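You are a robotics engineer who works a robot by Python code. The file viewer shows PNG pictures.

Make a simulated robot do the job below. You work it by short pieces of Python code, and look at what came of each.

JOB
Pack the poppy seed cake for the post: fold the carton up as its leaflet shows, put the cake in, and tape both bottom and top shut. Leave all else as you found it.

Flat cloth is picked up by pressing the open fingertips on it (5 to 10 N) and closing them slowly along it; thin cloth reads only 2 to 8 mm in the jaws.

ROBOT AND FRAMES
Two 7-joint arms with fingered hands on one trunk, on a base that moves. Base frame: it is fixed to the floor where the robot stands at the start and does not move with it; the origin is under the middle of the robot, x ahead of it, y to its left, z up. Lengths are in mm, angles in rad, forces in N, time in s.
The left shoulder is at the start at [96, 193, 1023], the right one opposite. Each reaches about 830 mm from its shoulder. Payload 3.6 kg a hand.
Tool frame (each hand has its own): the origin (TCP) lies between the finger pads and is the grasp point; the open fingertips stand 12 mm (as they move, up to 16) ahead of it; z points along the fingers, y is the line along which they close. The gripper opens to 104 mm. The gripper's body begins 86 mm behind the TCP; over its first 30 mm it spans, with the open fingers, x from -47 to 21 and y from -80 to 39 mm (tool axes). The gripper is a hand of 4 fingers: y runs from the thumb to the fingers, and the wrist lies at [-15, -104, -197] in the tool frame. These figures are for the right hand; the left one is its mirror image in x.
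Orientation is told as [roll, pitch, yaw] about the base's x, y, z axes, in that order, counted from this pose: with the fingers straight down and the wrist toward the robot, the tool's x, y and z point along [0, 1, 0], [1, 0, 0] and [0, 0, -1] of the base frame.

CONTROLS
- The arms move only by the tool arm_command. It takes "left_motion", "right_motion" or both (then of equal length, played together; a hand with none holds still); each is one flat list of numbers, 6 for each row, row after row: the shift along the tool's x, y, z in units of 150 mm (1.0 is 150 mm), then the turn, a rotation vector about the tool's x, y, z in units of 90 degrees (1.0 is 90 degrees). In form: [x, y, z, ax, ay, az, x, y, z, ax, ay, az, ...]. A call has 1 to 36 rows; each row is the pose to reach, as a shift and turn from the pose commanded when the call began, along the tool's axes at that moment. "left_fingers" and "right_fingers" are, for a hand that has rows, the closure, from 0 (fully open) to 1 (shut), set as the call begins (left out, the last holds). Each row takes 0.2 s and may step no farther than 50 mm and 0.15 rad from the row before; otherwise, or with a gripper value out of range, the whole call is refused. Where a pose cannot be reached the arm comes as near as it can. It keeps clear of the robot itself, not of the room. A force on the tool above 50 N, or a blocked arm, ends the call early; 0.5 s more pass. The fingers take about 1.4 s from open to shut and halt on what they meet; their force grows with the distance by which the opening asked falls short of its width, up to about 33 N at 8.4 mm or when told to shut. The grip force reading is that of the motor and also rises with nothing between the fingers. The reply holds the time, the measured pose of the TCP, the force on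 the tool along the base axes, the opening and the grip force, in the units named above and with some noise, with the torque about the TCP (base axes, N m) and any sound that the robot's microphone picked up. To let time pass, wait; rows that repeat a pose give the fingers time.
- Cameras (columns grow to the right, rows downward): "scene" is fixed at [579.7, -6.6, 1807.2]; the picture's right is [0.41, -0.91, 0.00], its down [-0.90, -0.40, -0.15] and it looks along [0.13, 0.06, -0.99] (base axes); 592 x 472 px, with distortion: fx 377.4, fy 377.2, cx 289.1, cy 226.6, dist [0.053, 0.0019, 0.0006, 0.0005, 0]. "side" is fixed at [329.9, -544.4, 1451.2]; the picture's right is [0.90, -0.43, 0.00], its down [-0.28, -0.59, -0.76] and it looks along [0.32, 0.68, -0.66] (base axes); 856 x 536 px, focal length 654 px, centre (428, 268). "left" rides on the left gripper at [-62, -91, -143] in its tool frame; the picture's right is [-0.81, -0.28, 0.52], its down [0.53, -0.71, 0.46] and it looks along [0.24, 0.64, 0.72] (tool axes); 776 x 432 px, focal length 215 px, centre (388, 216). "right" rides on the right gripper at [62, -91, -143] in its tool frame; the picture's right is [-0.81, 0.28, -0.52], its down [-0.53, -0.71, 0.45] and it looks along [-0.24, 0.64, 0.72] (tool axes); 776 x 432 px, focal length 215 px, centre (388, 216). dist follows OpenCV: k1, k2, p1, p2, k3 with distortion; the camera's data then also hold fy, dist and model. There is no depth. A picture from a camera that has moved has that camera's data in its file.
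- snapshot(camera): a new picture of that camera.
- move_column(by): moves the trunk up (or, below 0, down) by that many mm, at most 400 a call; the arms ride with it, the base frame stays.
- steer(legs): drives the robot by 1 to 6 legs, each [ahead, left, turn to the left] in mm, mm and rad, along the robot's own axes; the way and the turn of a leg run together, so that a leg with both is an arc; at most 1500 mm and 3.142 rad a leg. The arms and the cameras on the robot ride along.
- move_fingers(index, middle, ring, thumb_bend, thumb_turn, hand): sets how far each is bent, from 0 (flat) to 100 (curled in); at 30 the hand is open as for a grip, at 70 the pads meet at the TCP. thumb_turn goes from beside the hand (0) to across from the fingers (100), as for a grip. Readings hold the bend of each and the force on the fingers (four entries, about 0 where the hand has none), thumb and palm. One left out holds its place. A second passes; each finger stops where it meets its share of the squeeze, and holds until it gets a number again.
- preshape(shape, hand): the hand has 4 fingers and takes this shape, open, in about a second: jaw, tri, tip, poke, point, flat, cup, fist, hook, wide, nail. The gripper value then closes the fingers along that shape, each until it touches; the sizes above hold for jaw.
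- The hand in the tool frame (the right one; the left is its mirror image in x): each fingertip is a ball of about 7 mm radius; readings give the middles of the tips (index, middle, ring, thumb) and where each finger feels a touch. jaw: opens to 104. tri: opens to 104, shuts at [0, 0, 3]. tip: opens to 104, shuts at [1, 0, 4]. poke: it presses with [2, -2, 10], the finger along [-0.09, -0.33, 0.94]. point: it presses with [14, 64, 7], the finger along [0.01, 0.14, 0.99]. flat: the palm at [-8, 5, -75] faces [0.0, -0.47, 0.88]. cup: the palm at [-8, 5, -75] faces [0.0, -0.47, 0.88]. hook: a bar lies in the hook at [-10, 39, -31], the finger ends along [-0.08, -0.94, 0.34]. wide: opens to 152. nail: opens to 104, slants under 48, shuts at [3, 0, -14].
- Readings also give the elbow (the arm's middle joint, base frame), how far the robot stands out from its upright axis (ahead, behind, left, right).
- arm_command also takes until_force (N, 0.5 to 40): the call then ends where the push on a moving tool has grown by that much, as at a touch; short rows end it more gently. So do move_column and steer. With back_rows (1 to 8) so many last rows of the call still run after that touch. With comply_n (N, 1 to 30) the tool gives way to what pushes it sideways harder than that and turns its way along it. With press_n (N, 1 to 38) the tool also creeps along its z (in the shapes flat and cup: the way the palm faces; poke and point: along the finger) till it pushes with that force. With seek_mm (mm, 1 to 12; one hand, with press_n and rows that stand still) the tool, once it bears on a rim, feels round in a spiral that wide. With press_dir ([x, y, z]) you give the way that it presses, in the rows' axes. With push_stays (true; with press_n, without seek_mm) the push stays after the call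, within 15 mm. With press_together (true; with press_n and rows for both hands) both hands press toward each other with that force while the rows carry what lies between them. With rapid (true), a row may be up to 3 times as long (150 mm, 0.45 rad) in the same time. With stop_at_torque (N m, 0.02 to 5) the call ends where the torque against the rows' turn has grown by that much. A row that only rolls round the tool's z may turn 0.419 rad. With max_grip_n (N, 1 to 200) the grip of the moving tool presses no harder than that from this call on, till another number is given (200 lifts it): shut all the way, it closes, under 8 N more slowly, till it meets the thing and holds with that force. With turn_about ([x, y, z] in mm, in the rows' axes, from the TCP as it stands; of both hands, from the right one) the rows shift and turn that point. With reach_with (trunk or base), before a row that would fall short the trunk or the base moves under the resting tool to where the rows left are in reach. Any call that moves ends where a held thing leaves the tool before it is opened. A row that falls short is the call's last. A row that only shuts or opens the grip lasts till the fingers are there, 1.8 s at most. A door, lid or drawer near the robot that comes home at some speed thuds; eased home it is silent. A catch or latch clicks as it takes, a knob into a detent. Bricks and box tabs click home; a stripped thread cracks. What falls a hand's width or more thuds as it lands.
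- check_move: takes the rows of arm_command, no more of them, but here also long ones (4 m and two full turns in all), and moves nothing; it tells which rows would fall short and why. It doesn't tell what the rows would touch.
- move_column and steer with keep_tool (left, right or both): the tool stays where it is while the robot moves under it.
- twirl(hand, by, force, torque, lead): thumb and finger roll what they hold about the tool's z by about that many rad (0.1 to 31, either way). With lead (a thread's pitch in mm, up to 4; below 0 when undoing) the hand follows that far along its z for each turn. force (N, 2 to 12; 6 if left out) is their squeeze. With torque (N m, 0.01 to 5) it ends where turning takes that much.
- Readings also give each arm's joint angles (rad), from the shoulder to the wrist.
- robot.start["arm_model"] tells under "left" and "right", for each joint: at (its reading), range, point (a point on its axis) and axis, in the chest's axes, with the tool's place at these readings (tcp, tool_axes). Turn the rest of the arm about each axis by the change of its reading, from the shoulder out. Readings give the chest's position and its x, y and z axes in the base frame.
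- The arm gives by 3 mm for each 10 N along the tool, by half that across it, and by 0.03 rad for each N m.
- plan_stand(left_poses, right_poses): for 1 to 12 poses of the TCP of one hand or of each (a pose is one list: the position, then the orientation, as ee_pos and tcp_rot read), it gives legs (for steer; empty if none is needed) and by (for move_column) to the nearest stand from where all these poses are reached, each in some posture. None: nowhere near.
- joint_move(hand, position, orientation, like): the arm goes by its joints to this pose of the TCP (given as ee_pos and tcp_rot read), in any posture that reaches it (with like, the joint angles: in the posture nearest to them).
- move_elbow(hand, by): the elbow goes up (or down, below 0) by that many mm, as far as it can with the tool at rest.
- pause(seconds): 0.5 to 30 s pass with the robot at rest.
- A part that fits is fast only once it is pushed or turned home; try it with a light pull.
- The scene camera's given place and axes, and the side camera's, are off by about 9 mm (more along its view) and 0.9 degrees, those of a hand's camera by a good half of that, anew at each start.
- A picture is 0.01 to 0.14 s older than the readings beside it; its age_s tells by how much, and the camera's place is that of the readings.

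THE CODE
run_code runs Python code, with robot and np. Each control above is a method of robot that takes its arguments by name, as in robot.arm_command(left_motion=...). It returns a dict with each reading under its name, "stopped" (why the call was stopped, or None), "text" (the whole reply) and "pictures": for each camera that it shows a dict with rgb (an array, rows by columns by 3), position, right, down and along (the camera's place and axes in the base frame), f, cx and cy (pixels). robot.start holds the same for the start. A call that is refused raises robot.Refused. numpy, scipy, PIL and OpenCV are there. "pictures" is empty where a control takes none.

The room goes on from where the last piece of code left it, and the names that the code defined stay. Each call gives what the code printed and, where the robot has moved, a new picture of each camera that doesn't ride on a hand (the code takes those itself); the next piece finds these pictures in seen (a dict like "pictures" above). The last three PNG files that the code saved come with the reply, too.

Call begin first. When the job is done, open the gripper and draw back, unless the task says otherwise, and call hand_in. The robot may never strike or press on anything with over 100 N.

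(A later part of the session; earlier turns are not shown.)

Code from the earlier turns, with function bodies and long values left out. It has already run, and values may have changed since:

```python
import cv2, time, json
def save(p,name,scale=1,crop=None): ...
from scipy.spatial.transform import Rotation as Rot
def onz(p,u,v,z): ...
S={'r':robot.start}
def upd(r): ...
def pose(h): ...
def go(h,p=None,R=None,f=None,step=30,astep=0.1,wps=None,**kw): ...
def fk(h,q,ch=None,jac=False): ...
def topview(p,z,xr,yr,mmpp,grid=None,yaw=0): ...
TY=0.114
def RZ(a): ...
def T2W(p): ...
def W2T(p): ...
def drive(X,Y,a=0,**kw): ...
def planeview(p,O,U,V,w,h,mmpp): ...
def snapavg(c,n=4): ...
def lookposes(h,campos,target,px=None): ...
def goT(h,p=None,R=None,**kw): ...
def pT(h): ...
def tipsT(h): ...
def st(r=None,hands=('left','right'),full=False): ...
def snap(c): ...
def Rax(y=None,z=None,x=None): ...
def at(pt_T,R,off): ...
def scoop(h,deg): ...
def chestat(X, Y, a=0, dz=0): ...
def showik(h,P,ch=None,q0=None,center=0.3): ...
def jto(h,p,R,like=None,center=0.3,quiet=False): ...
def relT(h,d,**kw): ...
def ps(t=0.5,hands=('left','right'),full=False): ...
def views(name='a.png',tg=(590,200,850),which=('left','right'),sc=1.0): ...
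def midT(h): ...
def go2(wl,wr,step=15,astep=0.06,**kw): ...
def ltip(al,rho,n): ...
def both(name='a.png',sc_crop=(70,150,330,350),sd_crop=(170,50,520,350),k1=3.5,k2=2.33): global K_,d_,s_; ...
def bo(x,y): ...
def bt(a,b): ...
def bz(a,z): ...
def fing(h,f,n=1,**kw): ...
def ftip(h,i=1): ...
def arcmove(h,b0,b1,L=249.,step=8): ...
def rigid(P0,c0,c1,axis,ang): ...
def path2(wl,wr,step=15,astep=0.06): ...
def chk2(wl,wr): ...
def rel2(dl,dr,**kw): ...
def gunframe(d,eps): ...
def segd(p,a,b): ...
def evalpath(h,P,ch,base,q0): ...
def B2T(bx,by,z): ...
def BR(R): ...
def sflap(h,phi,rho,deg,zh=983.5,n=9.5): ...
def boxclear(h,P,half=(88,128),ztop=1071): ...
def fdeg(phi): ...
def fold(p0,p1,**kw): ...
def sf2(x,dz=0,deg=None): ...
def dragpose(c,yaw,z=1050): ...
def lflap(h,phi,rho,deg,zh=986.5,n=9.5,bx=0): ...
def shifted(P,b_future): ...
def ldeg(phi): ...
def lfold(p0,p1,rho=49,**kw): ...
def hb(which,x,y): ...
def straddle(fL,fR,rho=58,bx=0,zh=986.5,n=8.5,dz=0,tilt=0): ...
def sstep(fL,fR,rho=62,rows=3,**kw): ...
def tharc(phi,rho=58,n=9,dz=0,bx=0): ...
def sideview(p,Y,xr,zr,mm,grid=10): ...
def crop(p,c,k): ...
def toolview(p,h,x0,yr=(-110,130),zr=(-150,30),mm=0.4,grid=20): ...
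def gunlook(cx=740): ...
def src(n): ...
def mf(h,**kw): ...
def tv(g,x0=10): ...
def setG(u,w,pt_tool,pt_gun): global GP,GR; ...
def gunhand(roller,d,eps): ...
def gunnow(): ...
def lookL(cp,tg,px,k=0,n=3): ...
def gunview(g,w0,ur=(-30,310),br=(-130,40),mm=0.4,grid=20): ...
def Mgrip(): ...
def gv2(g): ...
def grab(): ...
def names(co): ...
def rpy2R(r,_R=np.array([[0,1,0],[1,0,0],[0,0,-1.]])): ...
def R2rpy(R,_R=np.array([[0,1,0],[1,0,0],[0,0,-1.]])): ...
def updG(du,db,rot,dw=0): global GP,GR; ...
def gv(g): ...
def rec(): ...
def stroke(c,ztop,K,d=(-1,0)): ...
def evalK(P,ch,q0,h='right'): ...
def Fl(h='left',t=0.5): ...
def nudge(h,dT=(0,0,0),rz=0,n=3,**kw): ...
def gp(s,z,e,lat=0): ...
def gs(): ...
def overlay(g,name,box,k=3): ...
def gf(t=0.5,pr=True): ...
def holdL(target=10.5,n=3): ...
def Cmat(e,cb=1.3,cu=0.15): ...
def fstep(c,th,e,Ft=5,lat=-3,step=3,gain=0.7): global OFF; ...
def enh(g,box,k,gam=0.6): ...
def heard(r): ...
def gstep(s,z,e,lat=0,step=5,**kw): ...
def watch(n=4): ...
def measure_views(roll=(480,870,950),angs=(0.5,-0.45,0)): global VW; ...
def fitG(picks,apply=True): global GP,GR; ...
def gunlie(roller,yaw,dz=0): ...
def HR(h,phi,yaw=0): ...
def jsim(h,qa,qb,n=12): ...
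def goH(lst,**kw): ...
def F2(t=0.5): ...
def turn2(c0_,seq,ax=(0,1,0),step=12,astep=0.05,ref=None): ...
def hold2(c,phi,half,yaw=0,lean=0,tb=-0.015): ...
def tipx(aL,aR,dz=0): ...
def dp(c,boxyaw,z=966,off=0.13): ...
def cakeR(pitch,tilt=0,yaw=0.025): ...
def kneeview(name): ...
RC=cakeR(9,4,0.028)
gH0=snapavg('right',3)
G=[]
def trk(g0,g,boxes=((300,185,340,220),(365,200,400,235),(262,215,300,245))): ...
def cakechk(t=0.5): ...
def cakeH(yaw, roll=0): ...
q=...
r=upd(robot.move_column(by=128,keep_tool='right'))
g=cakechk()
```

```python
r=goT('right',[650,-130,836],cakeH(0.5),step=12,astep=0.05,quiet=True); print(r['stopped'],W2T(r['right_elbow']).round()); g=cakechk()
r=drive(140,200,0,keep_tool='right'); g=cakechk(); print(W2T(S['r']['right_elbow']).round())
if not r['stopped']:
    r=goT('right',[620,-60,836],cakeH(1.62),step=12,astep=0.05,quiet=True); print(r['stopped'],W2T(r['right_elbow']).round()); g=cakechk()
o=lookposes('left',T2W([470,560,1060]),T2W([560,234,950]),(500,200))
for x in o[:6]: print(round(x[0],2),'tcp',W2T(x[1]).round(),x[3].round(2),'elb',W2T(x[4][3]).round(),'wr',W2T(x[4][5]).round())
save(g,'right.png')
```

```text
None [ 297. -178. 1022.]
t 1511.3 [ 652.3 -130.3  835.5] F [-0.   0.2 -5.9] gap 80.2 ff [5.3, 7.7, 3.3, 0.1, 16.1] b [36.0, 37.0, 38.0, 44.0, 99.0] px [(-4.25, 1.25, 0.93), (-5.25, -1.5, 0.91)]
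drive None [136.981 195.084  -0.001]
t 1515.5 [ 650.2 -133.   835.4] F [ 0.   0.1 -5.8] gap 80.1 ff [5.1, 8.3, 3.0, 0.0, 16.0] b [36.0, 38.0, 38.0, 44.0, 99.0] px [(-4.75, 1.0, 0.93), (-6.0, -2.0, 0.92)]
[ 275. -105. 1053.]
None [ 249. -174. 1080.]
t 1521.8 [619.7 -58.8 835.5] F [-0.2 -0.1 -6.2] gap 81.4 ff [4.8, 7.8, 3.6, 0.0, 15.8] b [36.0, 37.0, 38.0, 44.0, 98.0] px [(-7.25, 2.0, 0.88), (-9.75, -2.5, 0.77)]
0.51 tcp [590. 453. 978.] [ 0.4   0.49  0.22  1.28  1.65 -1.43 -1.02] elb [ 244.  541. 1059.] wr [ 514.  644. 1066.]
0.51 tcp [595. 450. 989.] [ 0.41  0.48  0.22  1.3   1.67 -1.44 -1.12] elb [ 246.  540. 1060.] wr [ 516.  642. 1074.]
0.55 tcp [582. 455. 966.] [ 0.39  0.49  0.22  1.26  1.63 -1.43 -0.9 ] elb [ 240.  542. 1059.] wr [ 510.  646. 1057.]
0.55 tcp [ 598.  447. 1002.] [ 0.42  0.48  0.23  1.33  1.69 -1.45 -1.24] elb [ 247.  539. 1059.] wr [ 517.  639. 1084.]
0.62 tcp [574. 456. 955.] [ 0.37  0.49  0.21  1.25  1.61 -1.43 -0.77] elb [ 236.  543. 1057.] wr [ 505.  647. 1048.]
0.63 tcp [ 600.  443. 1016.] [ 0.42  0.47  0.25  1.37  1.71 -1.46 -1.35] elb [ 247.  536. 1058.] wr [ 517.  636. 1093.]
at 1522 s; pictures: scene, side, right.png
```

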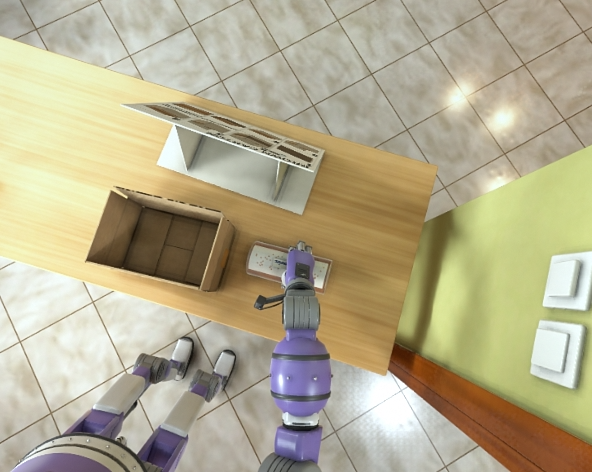

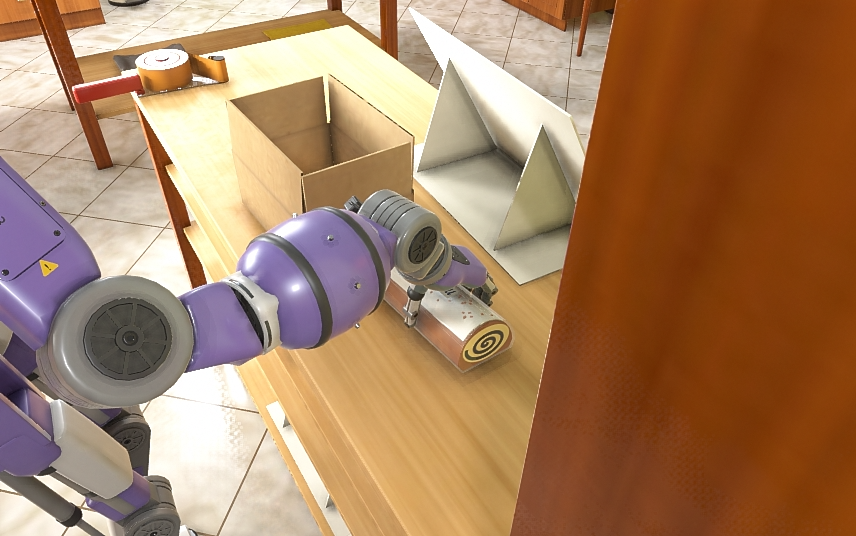

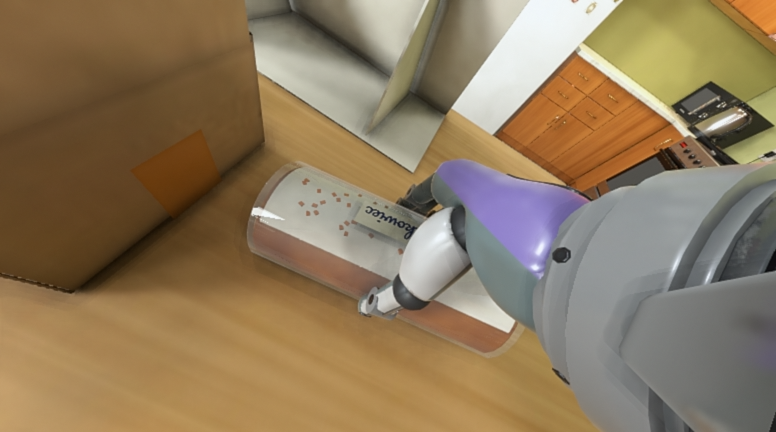

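```python
r=goT('right',[620,-59,823],cakeH(1.62),step=2,quiet=True); Fl('right')
r=goT('right',[620,-59,819.5],cakeH(1.62),step=1.5,quiet=True); Fl('right')
r=fing('right',0.0,5); ps(0.5,['right'],True)
gD=snapavg('right',4)
x=o[3]; r=go('left',wps=[(T2W([560,500,1120]),x[2]),(x[1]+T2W([0,30,0]),x[2])],quiet=True); ps(0.6,['left'])
gL=snapavg('left',4); save(gL,'left.png',1.5)
save(topview(gD,860,(540,700),(-190,70),0.3,grid=20,yaw=TY),'tv.png')
```

```text
r [618.5 -59.8 824.6] F [ 0.1 -0.5 -4.7] M [ 0.14  0.06 -0.02] [5.7, 8.2, 3.9, 0.0, 15.8, 0.0]
r [621.2 -59.7 819.6] F [ 0.1 -0.8  0.9] M [0.12 0.26 0.05] [6.1, 8.6, 3.6, 0.0, 16.3, 0.0]
t 1533.0  baseT [136.98 195.08  -0.  ] trunk [-536.0, 0.0]
  R pT [619.5 -59.3 820.2] rpyT [0.164 0.083 0.067] F [ 0.5  0.3 -0.5] M [-0.01  0.01 -0.01] gap 96.2 g 0.0 ff [0.0, 0.0, 0.0, 0.0, 0.1, 0.1]
     q [0.48, 0.616, -0.497, 1.346, 0.744, -0.871, 0.234] elbowT [ 253. -163. 1078.] tips [[5.9, 58.1, 3.3], [-11.2, 59.7, 4.6], [-26.8, 59.2, 0.1], [-0.3, -59.7, 0.8]] [31.0, 30.0, 30.0, 34.0, 97.0]
   stops so far : 3
t 1537.3  baseT [136.98 195.08  -0.  ] trunk [-536.0, 0.0]
  L pT [ 597.3  478.4 1001.3] rpyT [-0.148 -0.691 -0.957] F [-0.5 -0.2  0.3] M [-0.02  0.01  0.04] gap 83.5 g 0.0 ff [0.0, 0.0, 0.0, 0.0, 0.0, 0.0]
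   stops so far : 3
at 1538 s; pictures: scene, side, left.png, tv.png
```

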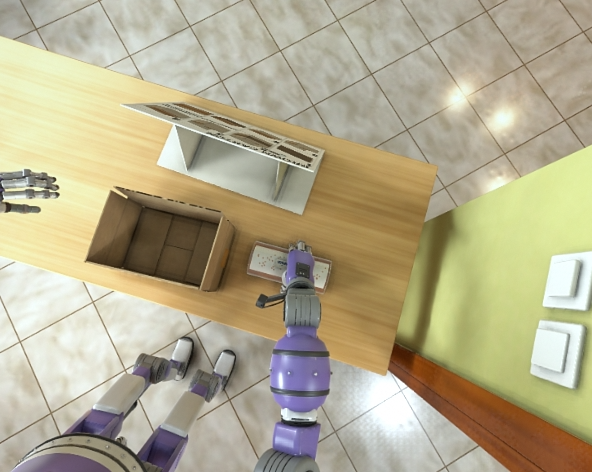

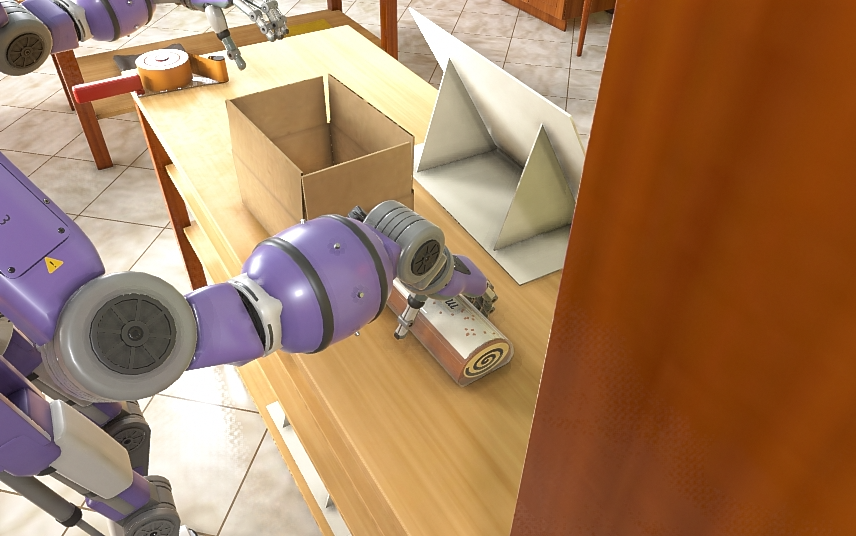

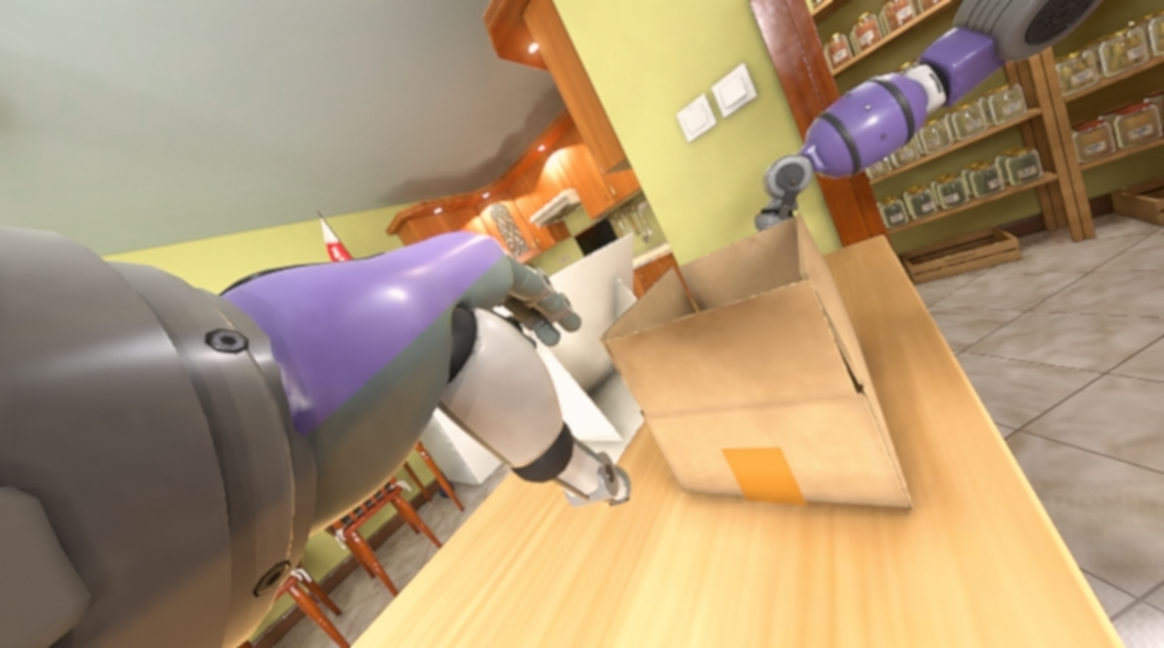

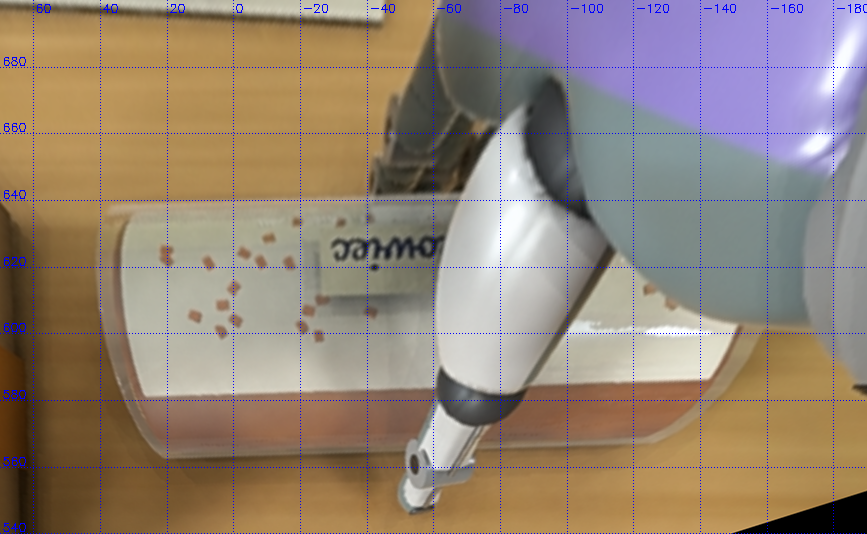

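```python
for nm,(u,v,z) in dict(nearL=(910/1.5,506/1.5,800),farL=(683/1.5,488/1.5,800)).items(): print(nm,W2T(onz(gL,u,v,z)).round(1))
s_=snapavg('scene',4)
a=topview(s_,986,(480,720),(80,390),0.4,grid=20,yaw=TY); b=topview(gL,986,(480,720),(80,390),0.4,grid=20,yaw=TY)
save(np.hstack([a,b]),'tv.png')
# end-wall view from the left camera
O=T2W([720,361,1010]); im=planeview(gL,O,T2W([-1,0,0]),np.array([0,0,-1.]),260,220,0.35).copy()
for x in range(480,720,20): c=int((720-x)/0.35); im[::4,c]=(0,0,255); cv2.putText(im,str(x),(c,10),0,0.35,(0,0,255),1)
for z in range(800,1010,20): c=int((1010-z)/0.35); im[c,::4]=(0,0,255); cv2.putText(im,str(z),(2,c),0,0.35,(0,0,255),1)
save(im,'pv.png'); print(W2T(gL['position']).round())
```

```text
nearL [495.9 353.1 800. ]
farL [672.  355.5 800. ]
[ 471.  587. 1058.]
at 1540 s; pictures: tv.png, pv.png
```

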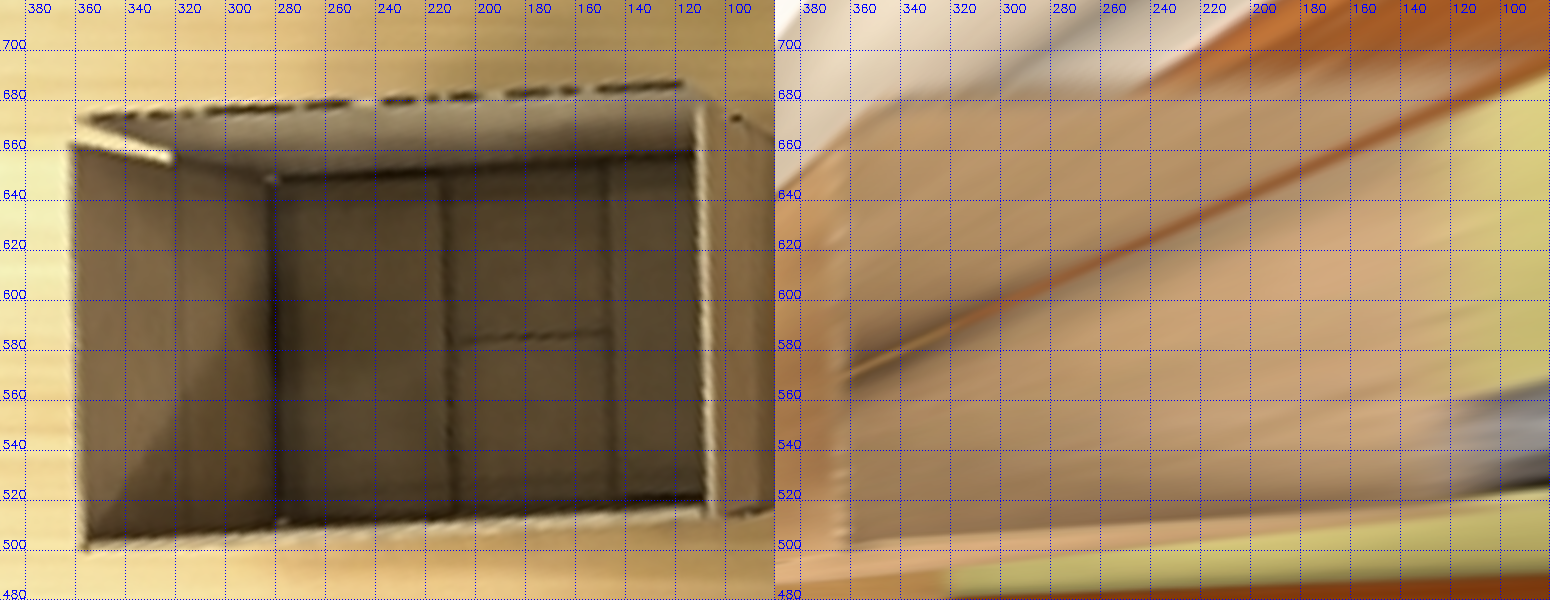

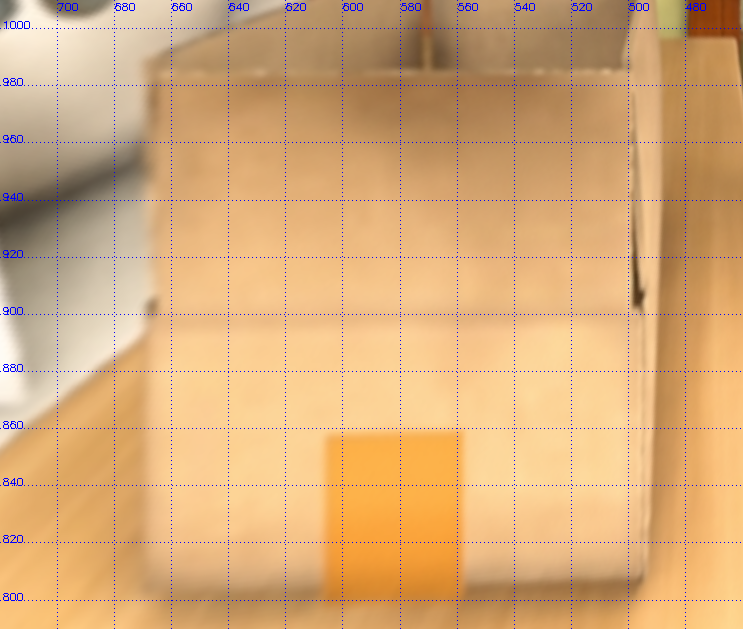

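```python
RC=cakeH(1.605)
r=goT('right',[620.5,-58,819],RC,step=3,quiet=True); Fl('right')
r=fing('right',1.0,3,max_grip_n=6); r=fing('right',1.0,3,max_grip_n=21); ps(0.5,['right'],True); print(tipsT('right').round(1))
gH0=snapavg('right',2)
r=relT('right',[0,0,12],step=4,quiet=True); g=cakechk(1.0)
F=W2T(S['r']['right_mean force']); px=np.array(trk(gH0,g))[:2,:2]
print(S['r']['right_moment'])
if F[2]<-5.3 and np.abs(px).max()<3:
    r=go('right',wps=[(T2W([620,-58,845]),RC)],step=7,quiet=True)
    r=go('right',wps=[(T2W([618,-55,1000]),RC),(T2W([616,-30,1032]),cakeH(1.62)),(T2W([596,234,1032]),cakeH(1.62))],step=20,quiet=True); print(r['stopped'])
    g=cakechk(0.5)
save(g,'right.png',1.5); save(snap('left'),'left.png',2,(380,0,700,260))
```

```text
r [622.3 -57.6 818.2] F [ 0.  -0.1 -0.1] M [-0.04 -0.03  0.02] [0.0, 0.0, 0.0, 0.1, 0.0, 0.0]
t 1546.3  baseT [136.98 195.08  -0.  ] trunk [-536.0, 0.0]
  R pT [622.7 -56.4 817.9] rpyT [0.151 0.056 0.038] F [-0.3  0.4  0.4] M [0.04 0.15 0.01] gap 75.2 g 20.8 ff [11.8, 5.5, 2.6, 0.1, 20.3, 0.1]
     q [0.461, 0.604, -0.489, 1.361, 0.674, -0.846, 0.286] elbowT [ 251. -161. 1073.] tips [[6.1, 46.6, 4.4], [-10.6, 47.4, 4.2], [-27.2, 48.4, 1.0], [-0.9, -44.5, 2.6]] [39.0, 39.0, 39.0, 45.0, 99.0]
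   right_touch : [[4.7, 43.6, 4.0], [-10.8, 43.0, 2.1], [-26.7, 42.8, -1.0], [-0.1, -40.4, 3.1]]
   stops so far : 3
[[668.8 -48.  811.9]
 [670.1 -64.5 809.5]
 [671.7 -81.3 810.1]
 [578.2 -58.6 817.7]]
t 1548.3 [621.8 -57.7 829.2] F [-0.2  0.3 -5.8] gap 75.4 ff [11.6, 6.1, 2.7, 0.1, 20.0] b [39.0, 39.0, 39.0, 45.0, 99.0] px [(-0.5, 0.5, 0.98), (-0.5, 0.25, 0.98)]
[-0.01, 0.01, 0.0]
None
t 1555.3 [ 596.5  232.6 1033.2] F [ 0.1 -0.4 -5.6] gap 73.6 ff [13.1, 6.4, 2.7, 0.0, 21.6] b [39.0, 39.0, 39.0, 46.0, 99.0] px [(-3.5, 1.5, 0.91), (-4.0, -0.25, 0.72)]
at 1555 s; pictures: scene, side, right.png, left.png
```

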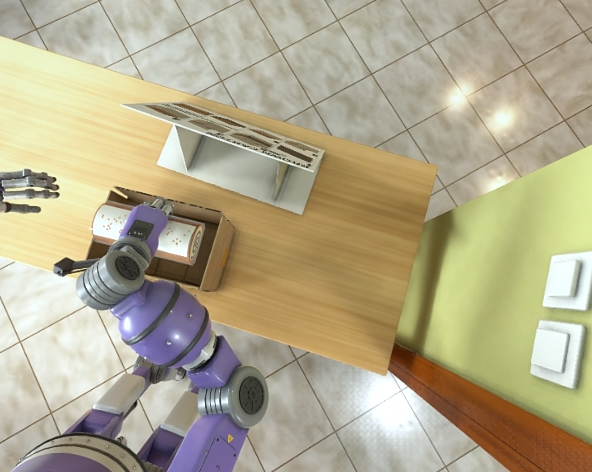

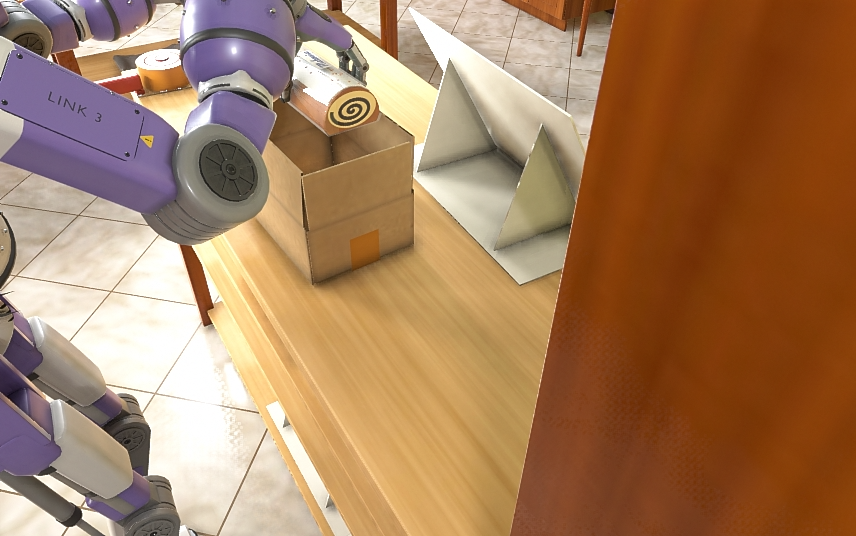

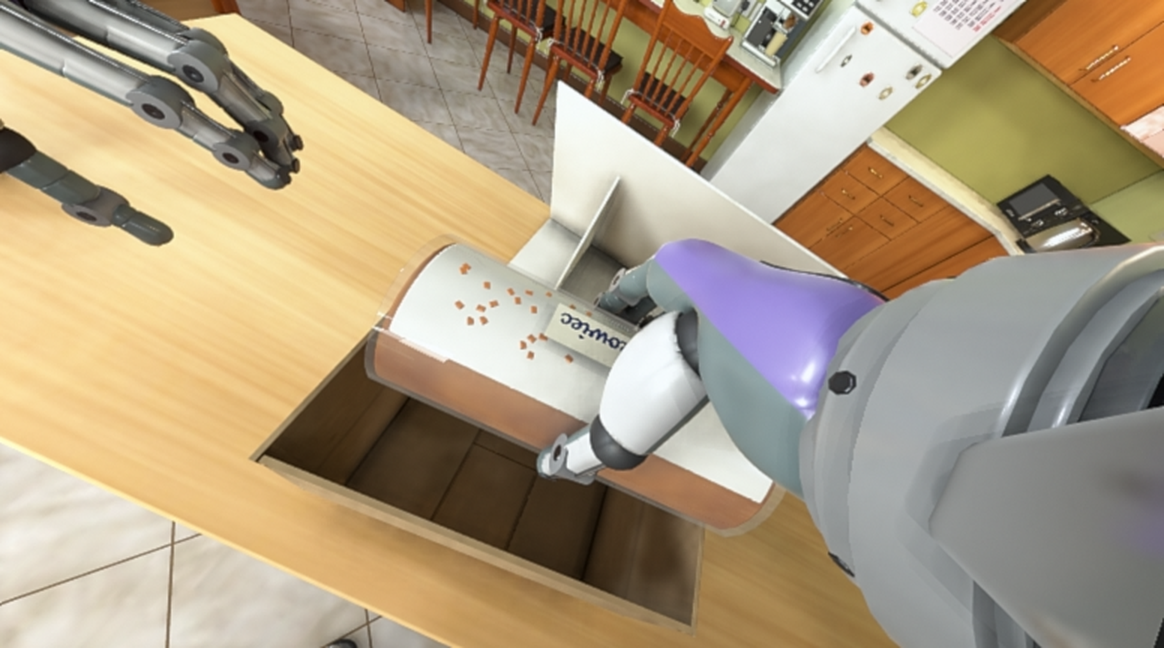

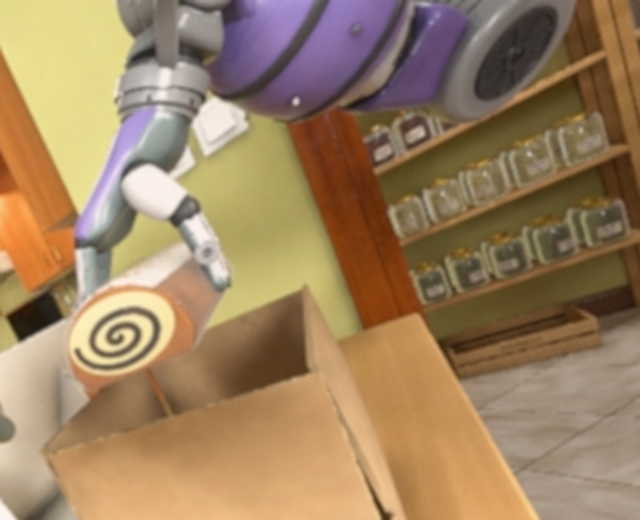

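```python
def armclr():
    p,R,pts=fk('right',np.array(S['r']['right_joint angles'])); e=W2T(pts[3]); w=W2T(pts[5]); d=(e-w)/np.linalg.norm(e-w)
    edge=np.array([[509.5-0.053*(y-234),y,986] for y in np.arange(108,360,4.)]+[[x,108,986] for x in np.arange(515,680,4.)])
    out=[]
    for s,rad in ((0,40),(55,45),(80,57),(105,60),(130,57),(160,45),(220,40)):
        out.append(round(np.linalg.norm(edge-(w+s*d),axis=1).min()-rad))
    print('elb',e.round(),'wr',w.round(),'clear',out)
armclr()
r=go('right',wps=[(T2W([595,237,975]),cakeH(1.62,2))],step=10,quiet=True); print(r['stopped'],r['right_force'])
r=go('right',wps=[(T2W([596,237,895]),cakeH(1.62,6))],step=10,quiet=True); print(r['stopped'],r['right_force'])
g=cakechk(0.5); armclr()
save(g,'right.png',1.5); save(snap('left'),'left.png',2.5,(380,20,700,280))
```

```text
elb [ 368.  -34. 1103.] wr [ 509.  183. 1232.] clear [206, 179, 158, 147, 145, 154, 167]
None [-0.5, 0.1, -5.5]
None [-0.9, -0.8, -4.9]
t 1559.6 [596.7 237.5 895.7] F [-0.1 -0.  -5.7] gap 73.7 ff [12.9, 6.6, 3.2, 0.0, 21.1] b [39.0, 39.0, 39.0, 47.0, 98.0] px [(-5.75, 1.75, 0.91), (-6.5, -1.0, 0.82)]
elb [ 344.  -31. 1078.] wr [ 531.  189. 1104.] clear [79, 69, 59, 60, 70, 97, 142]
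at 1560 s; pictures: scene, side, right.png, left.png
```

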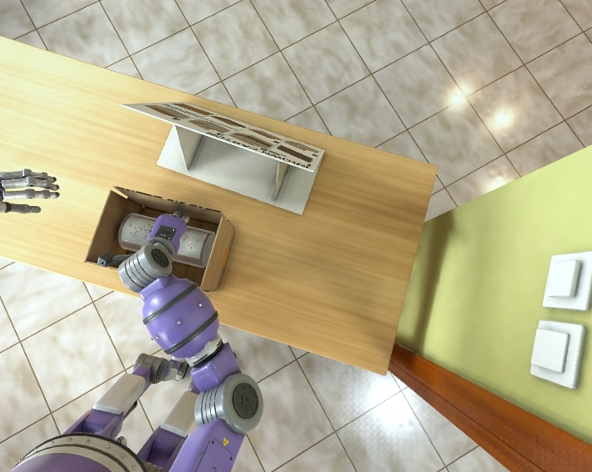

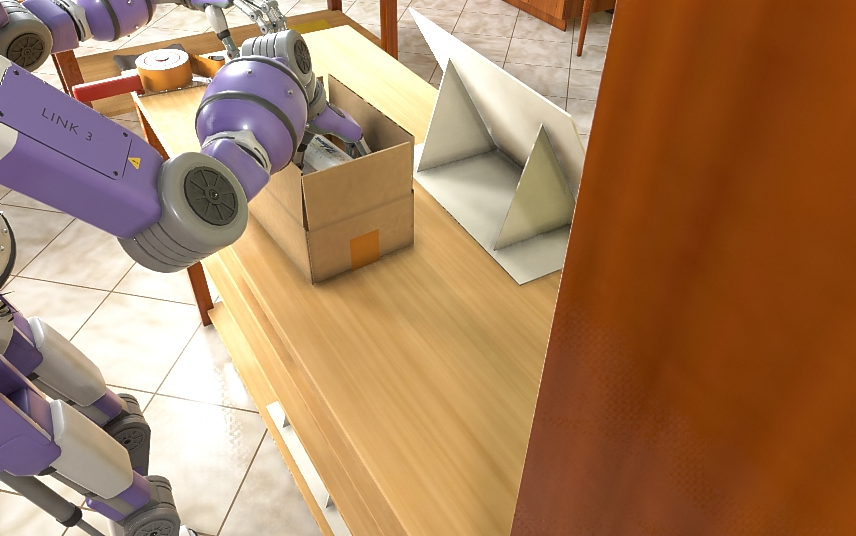

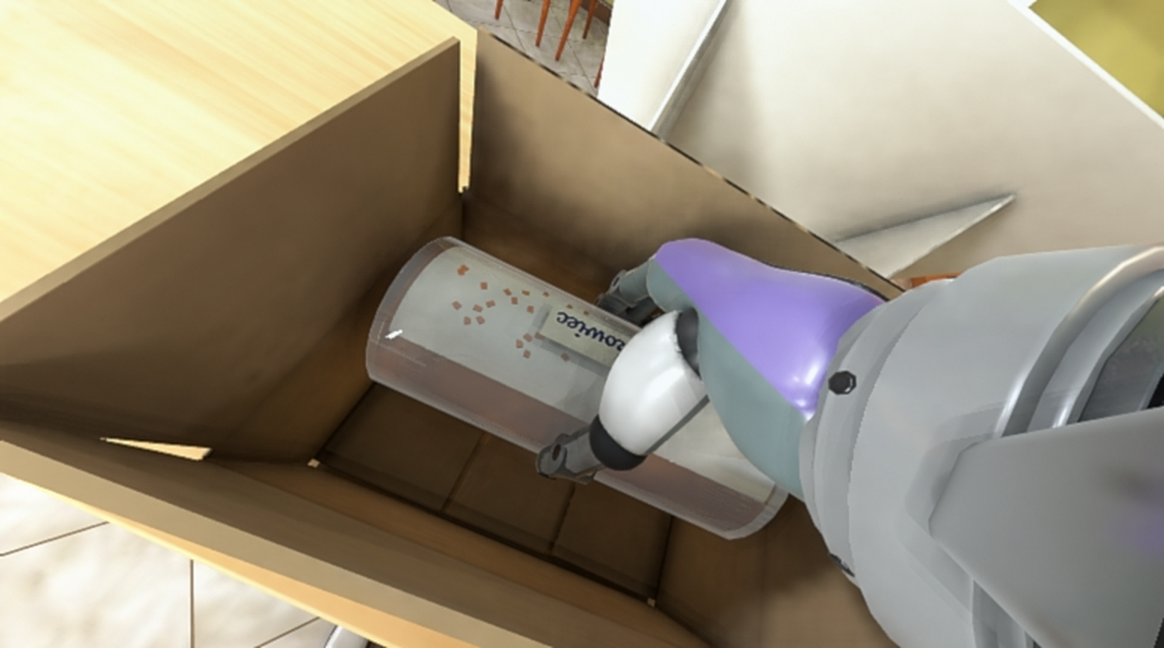

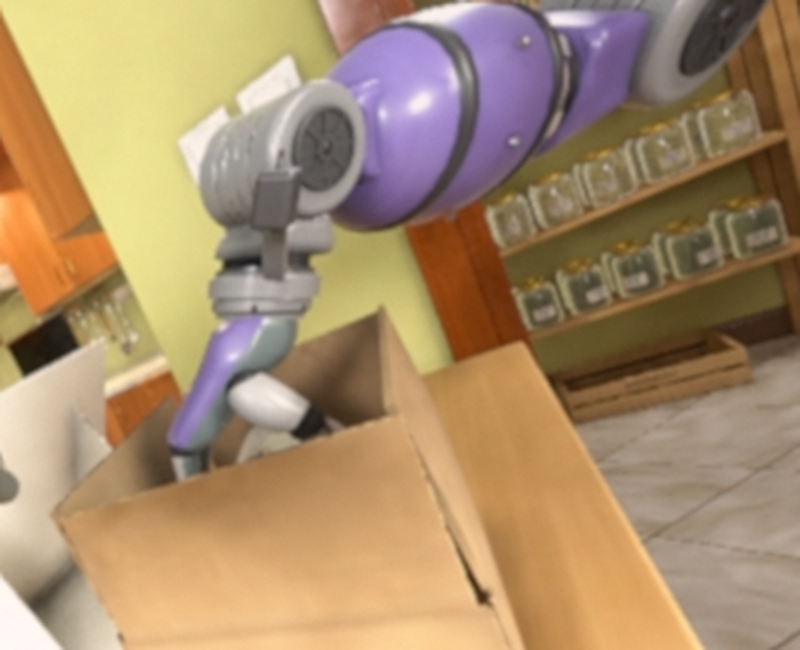

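```python
r=upd(robot.move_elbow(hand='right',by=70)); print(r['stopped']); armclr()
r=go('right',wps=[(T2W([596.5,237,850]),cakeH(1.62,6))],step=8,quiet=True); print(r['stopped'],r['right_force']); armclr()
r=go('right',wps=[(T2W([596.5,237,826]),cakeH(1.62,6))],step=3,quiet=True,until_force=4); print(r['stopped'],r['right_force'])
g=cakechk(0.5); armclr(); print(W2T(S['r']['right_moment']))
save(g,'right.png',1.5); save(snap('left'),'left.png',2.5,(380,40,700,360))
```

```text
None
elb [ 396.  -64. 1147.] wr [ 531.  189. 1104.] clear [79, 81, 74, 78, 91, 119, 166]
None [0.1, 0.1, -6.2]
elb [ 385.  -54. 1127.] wr [ 531.  187. 1057.] clear [34, 40, 37, 44, 61, 94, 148]
stopped in row 8 (right hand): the force on the tool changed by as much as was asked; the commanded pose now lies on the row's line, as far along as the tool got [-0.8, -0.8, -3.8]
t 1565.3 [596.6 239.1 831.4] F [-0.3 -0.4 -4.2] gap 72.4 ff [14.1, 6.8, 3.3, 0.0, 21.9] b [39.0, 39.0, 39.0, 48.0, 98.0] px [(-2.75, 0.5, 0.86), (-3.0, 0.0, 0.88)]
elb [ 382.  -46. 1122.] wr [ 530.  188. 1037.] clear [15, 24, 22, 31, 49, 83, 140]
[ 0.158 -0.028  0.05 ]
at 1565 s; pictures: scene, side, right.png, left.png
```

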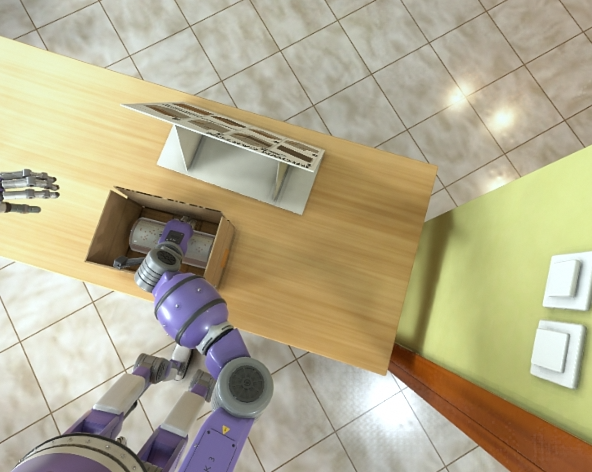

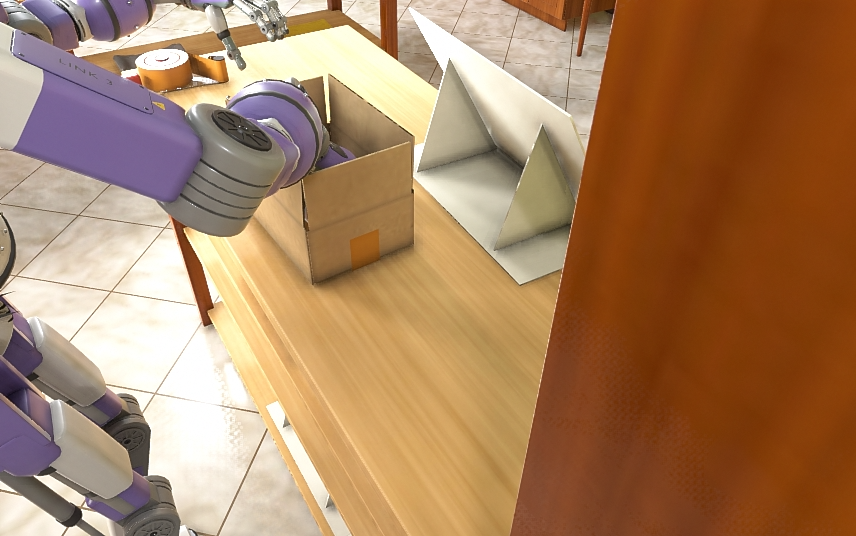

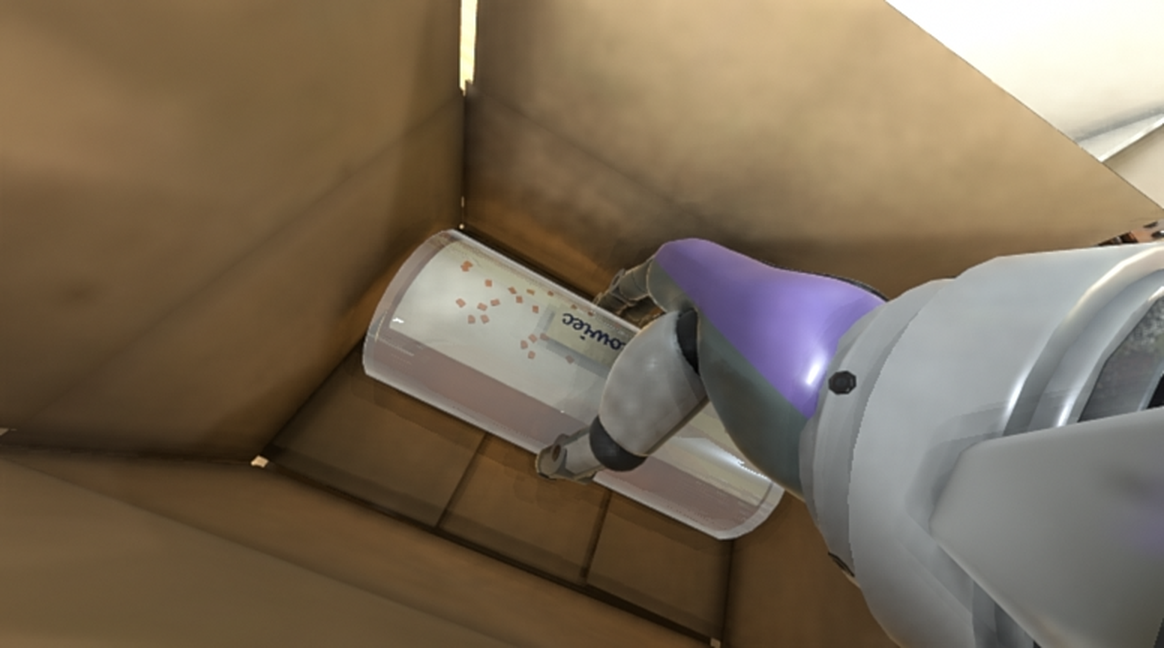

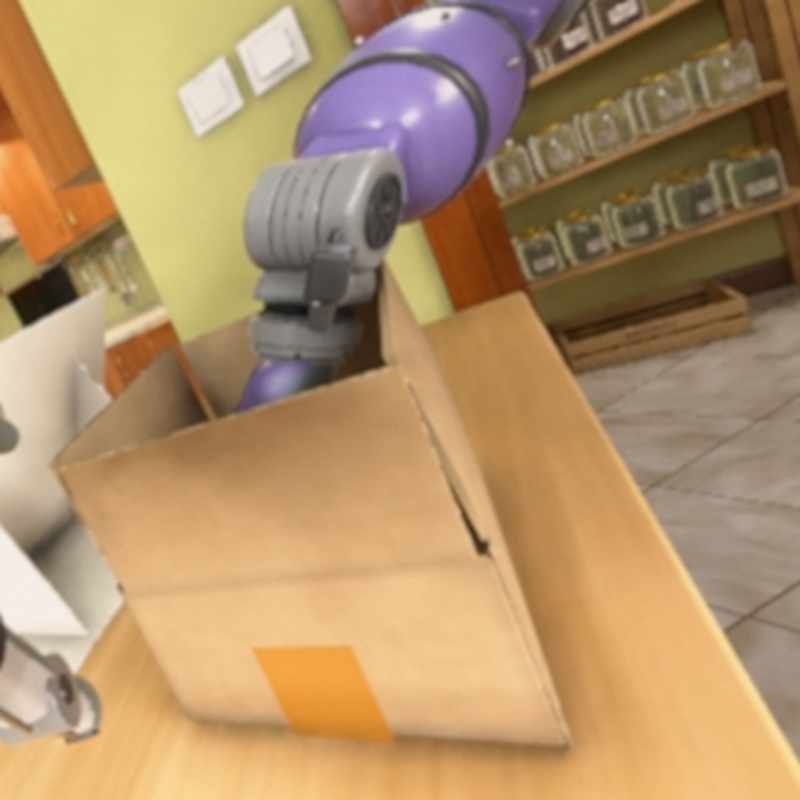

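```python
r=go('right',wps=[(T2W([596,237.5,826.5]),cakeH(1.62,4.5))],step=1.5,quiet=True); Fl('right')
for n_ in (10,5,2):
    r=fing('right',1.0,3,max_grip_n=n_); Fl('right'); print(r['right_finger_gap'])
r=fing('right',0.1,4); ps(0.5,['right'],True)
g=snapavg('right',2); save(g,'right.png',1.5)
```

```text
r [596.4 237.3 826.5] F [-0.3  1.8  2.3] M [ 0.09 -0.28  0.05] [13.5, 5.4, 2.7, 0.0, 23.5, 0.0]
r [595.7 235.2 826. ] F [0.5 1.7 0.3] M [ 0.01 -0.25  0.  ] [6.6, 2.0, 1.4, 0.1, 10.7, 0.0]
76.2
r [595.4 235.3 825.7] F [-0.3  0.7 -1.8] M [-0.01 -0.15  0.02] [3.4, 1.2, 0.7, 0.0, 6.1, 0.0]
76.2
r [595.8 236.  825.9] F [-0.9  0.3 -1.2] M [-0.   -0.11 -0.03] [1.8, 0.5, 0.6, 0.0, 3.8, 0.1]
79.6
t 1574.8  baseT [136.99 195.18  -0.  ] trunk [-536.0, 0.0]
  R pT [595.6 235.9 826.2] rpyT [0.152 0.146 0.061] F [ 0.2 -0.   0.6] M [ 0.02 -0.05  0.01] gap 94.0 g 0.1 ff [0.0, 0.3, 0.1, 0.1, 0.1, 0.1]
     q [0.998, 0.262, -1.477, 1.316, 0.503, -0.991, 1.283] elbowT [ 379.  -48. 1122.] tips [[6.2, 54.2, 4.2], [-10.7, 53.5, 4.3], [-27.6, 55.1, 0.0], [0.1, -53.5, 2.6]] [34.0, 34.0, 34.0, 33.0, 98.0]
   right_touch : [None, [-14.2, 56.0, 12.1], None, None]
   stops so far : 3
at 1575 s; pictures: scene, side, right.png
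```

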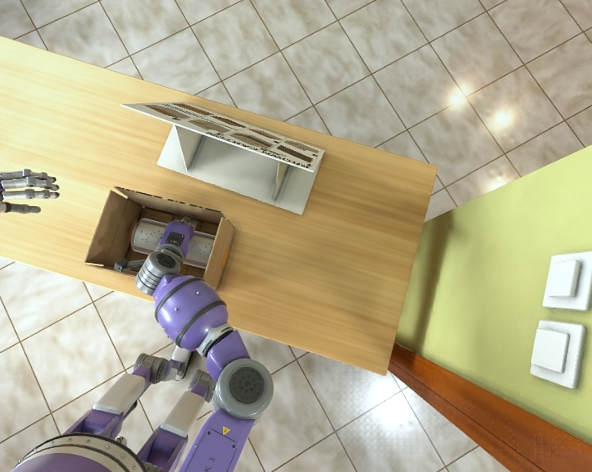

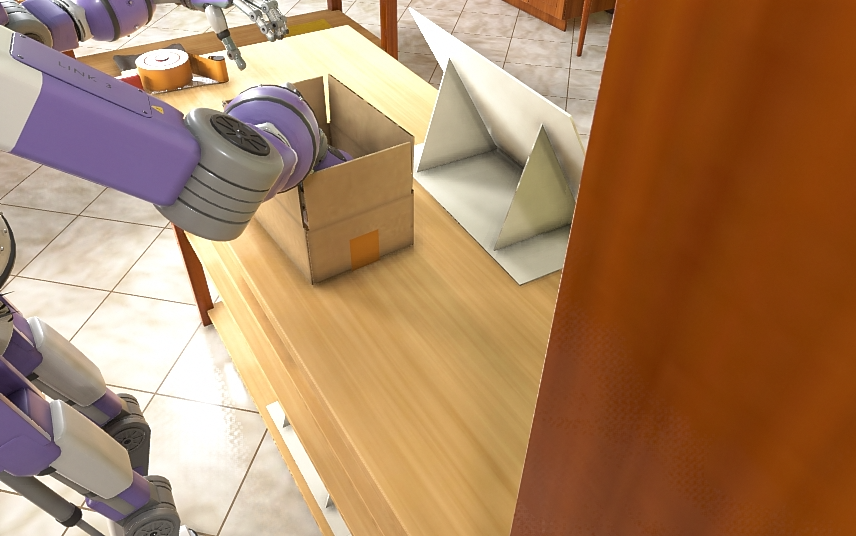

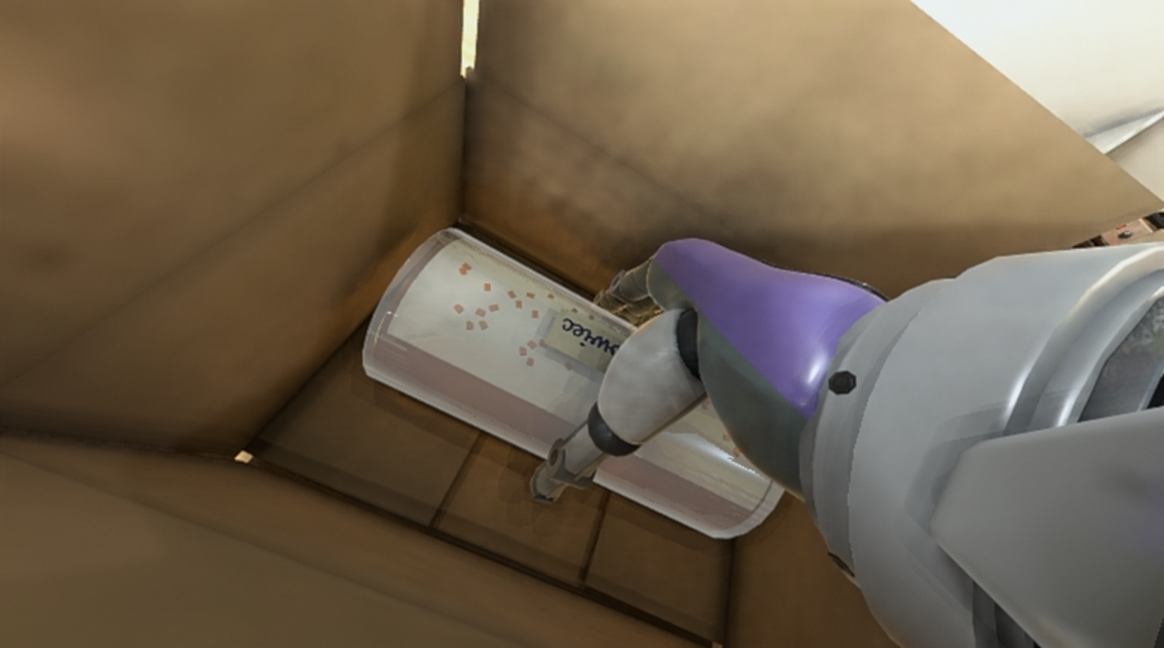

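```python
r=go('right',wps=[(T2W([597,236,860]),cakeH(1.62,5)),(T2W([594,236,950]),cakeH(1.62,5)),(T2W([592,234,1030]),cakeH(1.62,2))],step=10,quiet=True,max_grip_n=200); print(r['stopped'],r['right_force'])
ps(0.5,['right']); g=snapavg('right',3); save(g,'right.png',1.5)
r=go('right',wps=[(T2W([580,20,1070]),cakeH(1.62,0))],step=20,quiet=True); ps(0.5,['right'],True)
s_=snapavg('scene',4); a=topview(s_,986,(480,720),(60,390),0.4,grid=20,yaw=TY); save(a,'tv.png')
```

```text
None [-0.2, 0.0, -0.6]
t 1580.5  baseT [136.98 195.08  -0.  ] trunk [-536.0, 0.0]
  R pT [ 592.9  234.4 1028. ] rpyT [0.158 0.107 0.058] F [ 0.1  0.5 -0.2] M [-0.01  0.03  0.  ] gap 94.3 g 0.1 ff [0.1, 0.0, 0.0, 0.1, 0.1, 0.0]
   stops so far : 3
t 1583.8  baseT [136.98 195.08  -0.  ] trunk [-536.0, 0.0]
  R pT [ 580.3   19.3 1071. ] rpyT [0.159 0.073 0.059] F [ 0.1 -0.1  0. ] M [ 0.02 -0.    0.  ] gap 94.3 g 0.0 ff [0.0, 0.0, 0.0, 0.1, 0.1, 0.0]
     q [1.236, 1.038, -1.161, 2.066, 0.995, -1.23, 1.012] elbowT [ 305. -253. 1246.] tips [[6.2, 54.2, 4.2], [-10.7, 53.5, 4.3], [-27.6, 55.1, 0.0], [0.1, -53.5, 2.6]] [34.0, 34.0, 34.0, 33.0, 98.0]
   stops so far : 3
at 1584 s; pictures: scene, side, right.png, tv.png
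```

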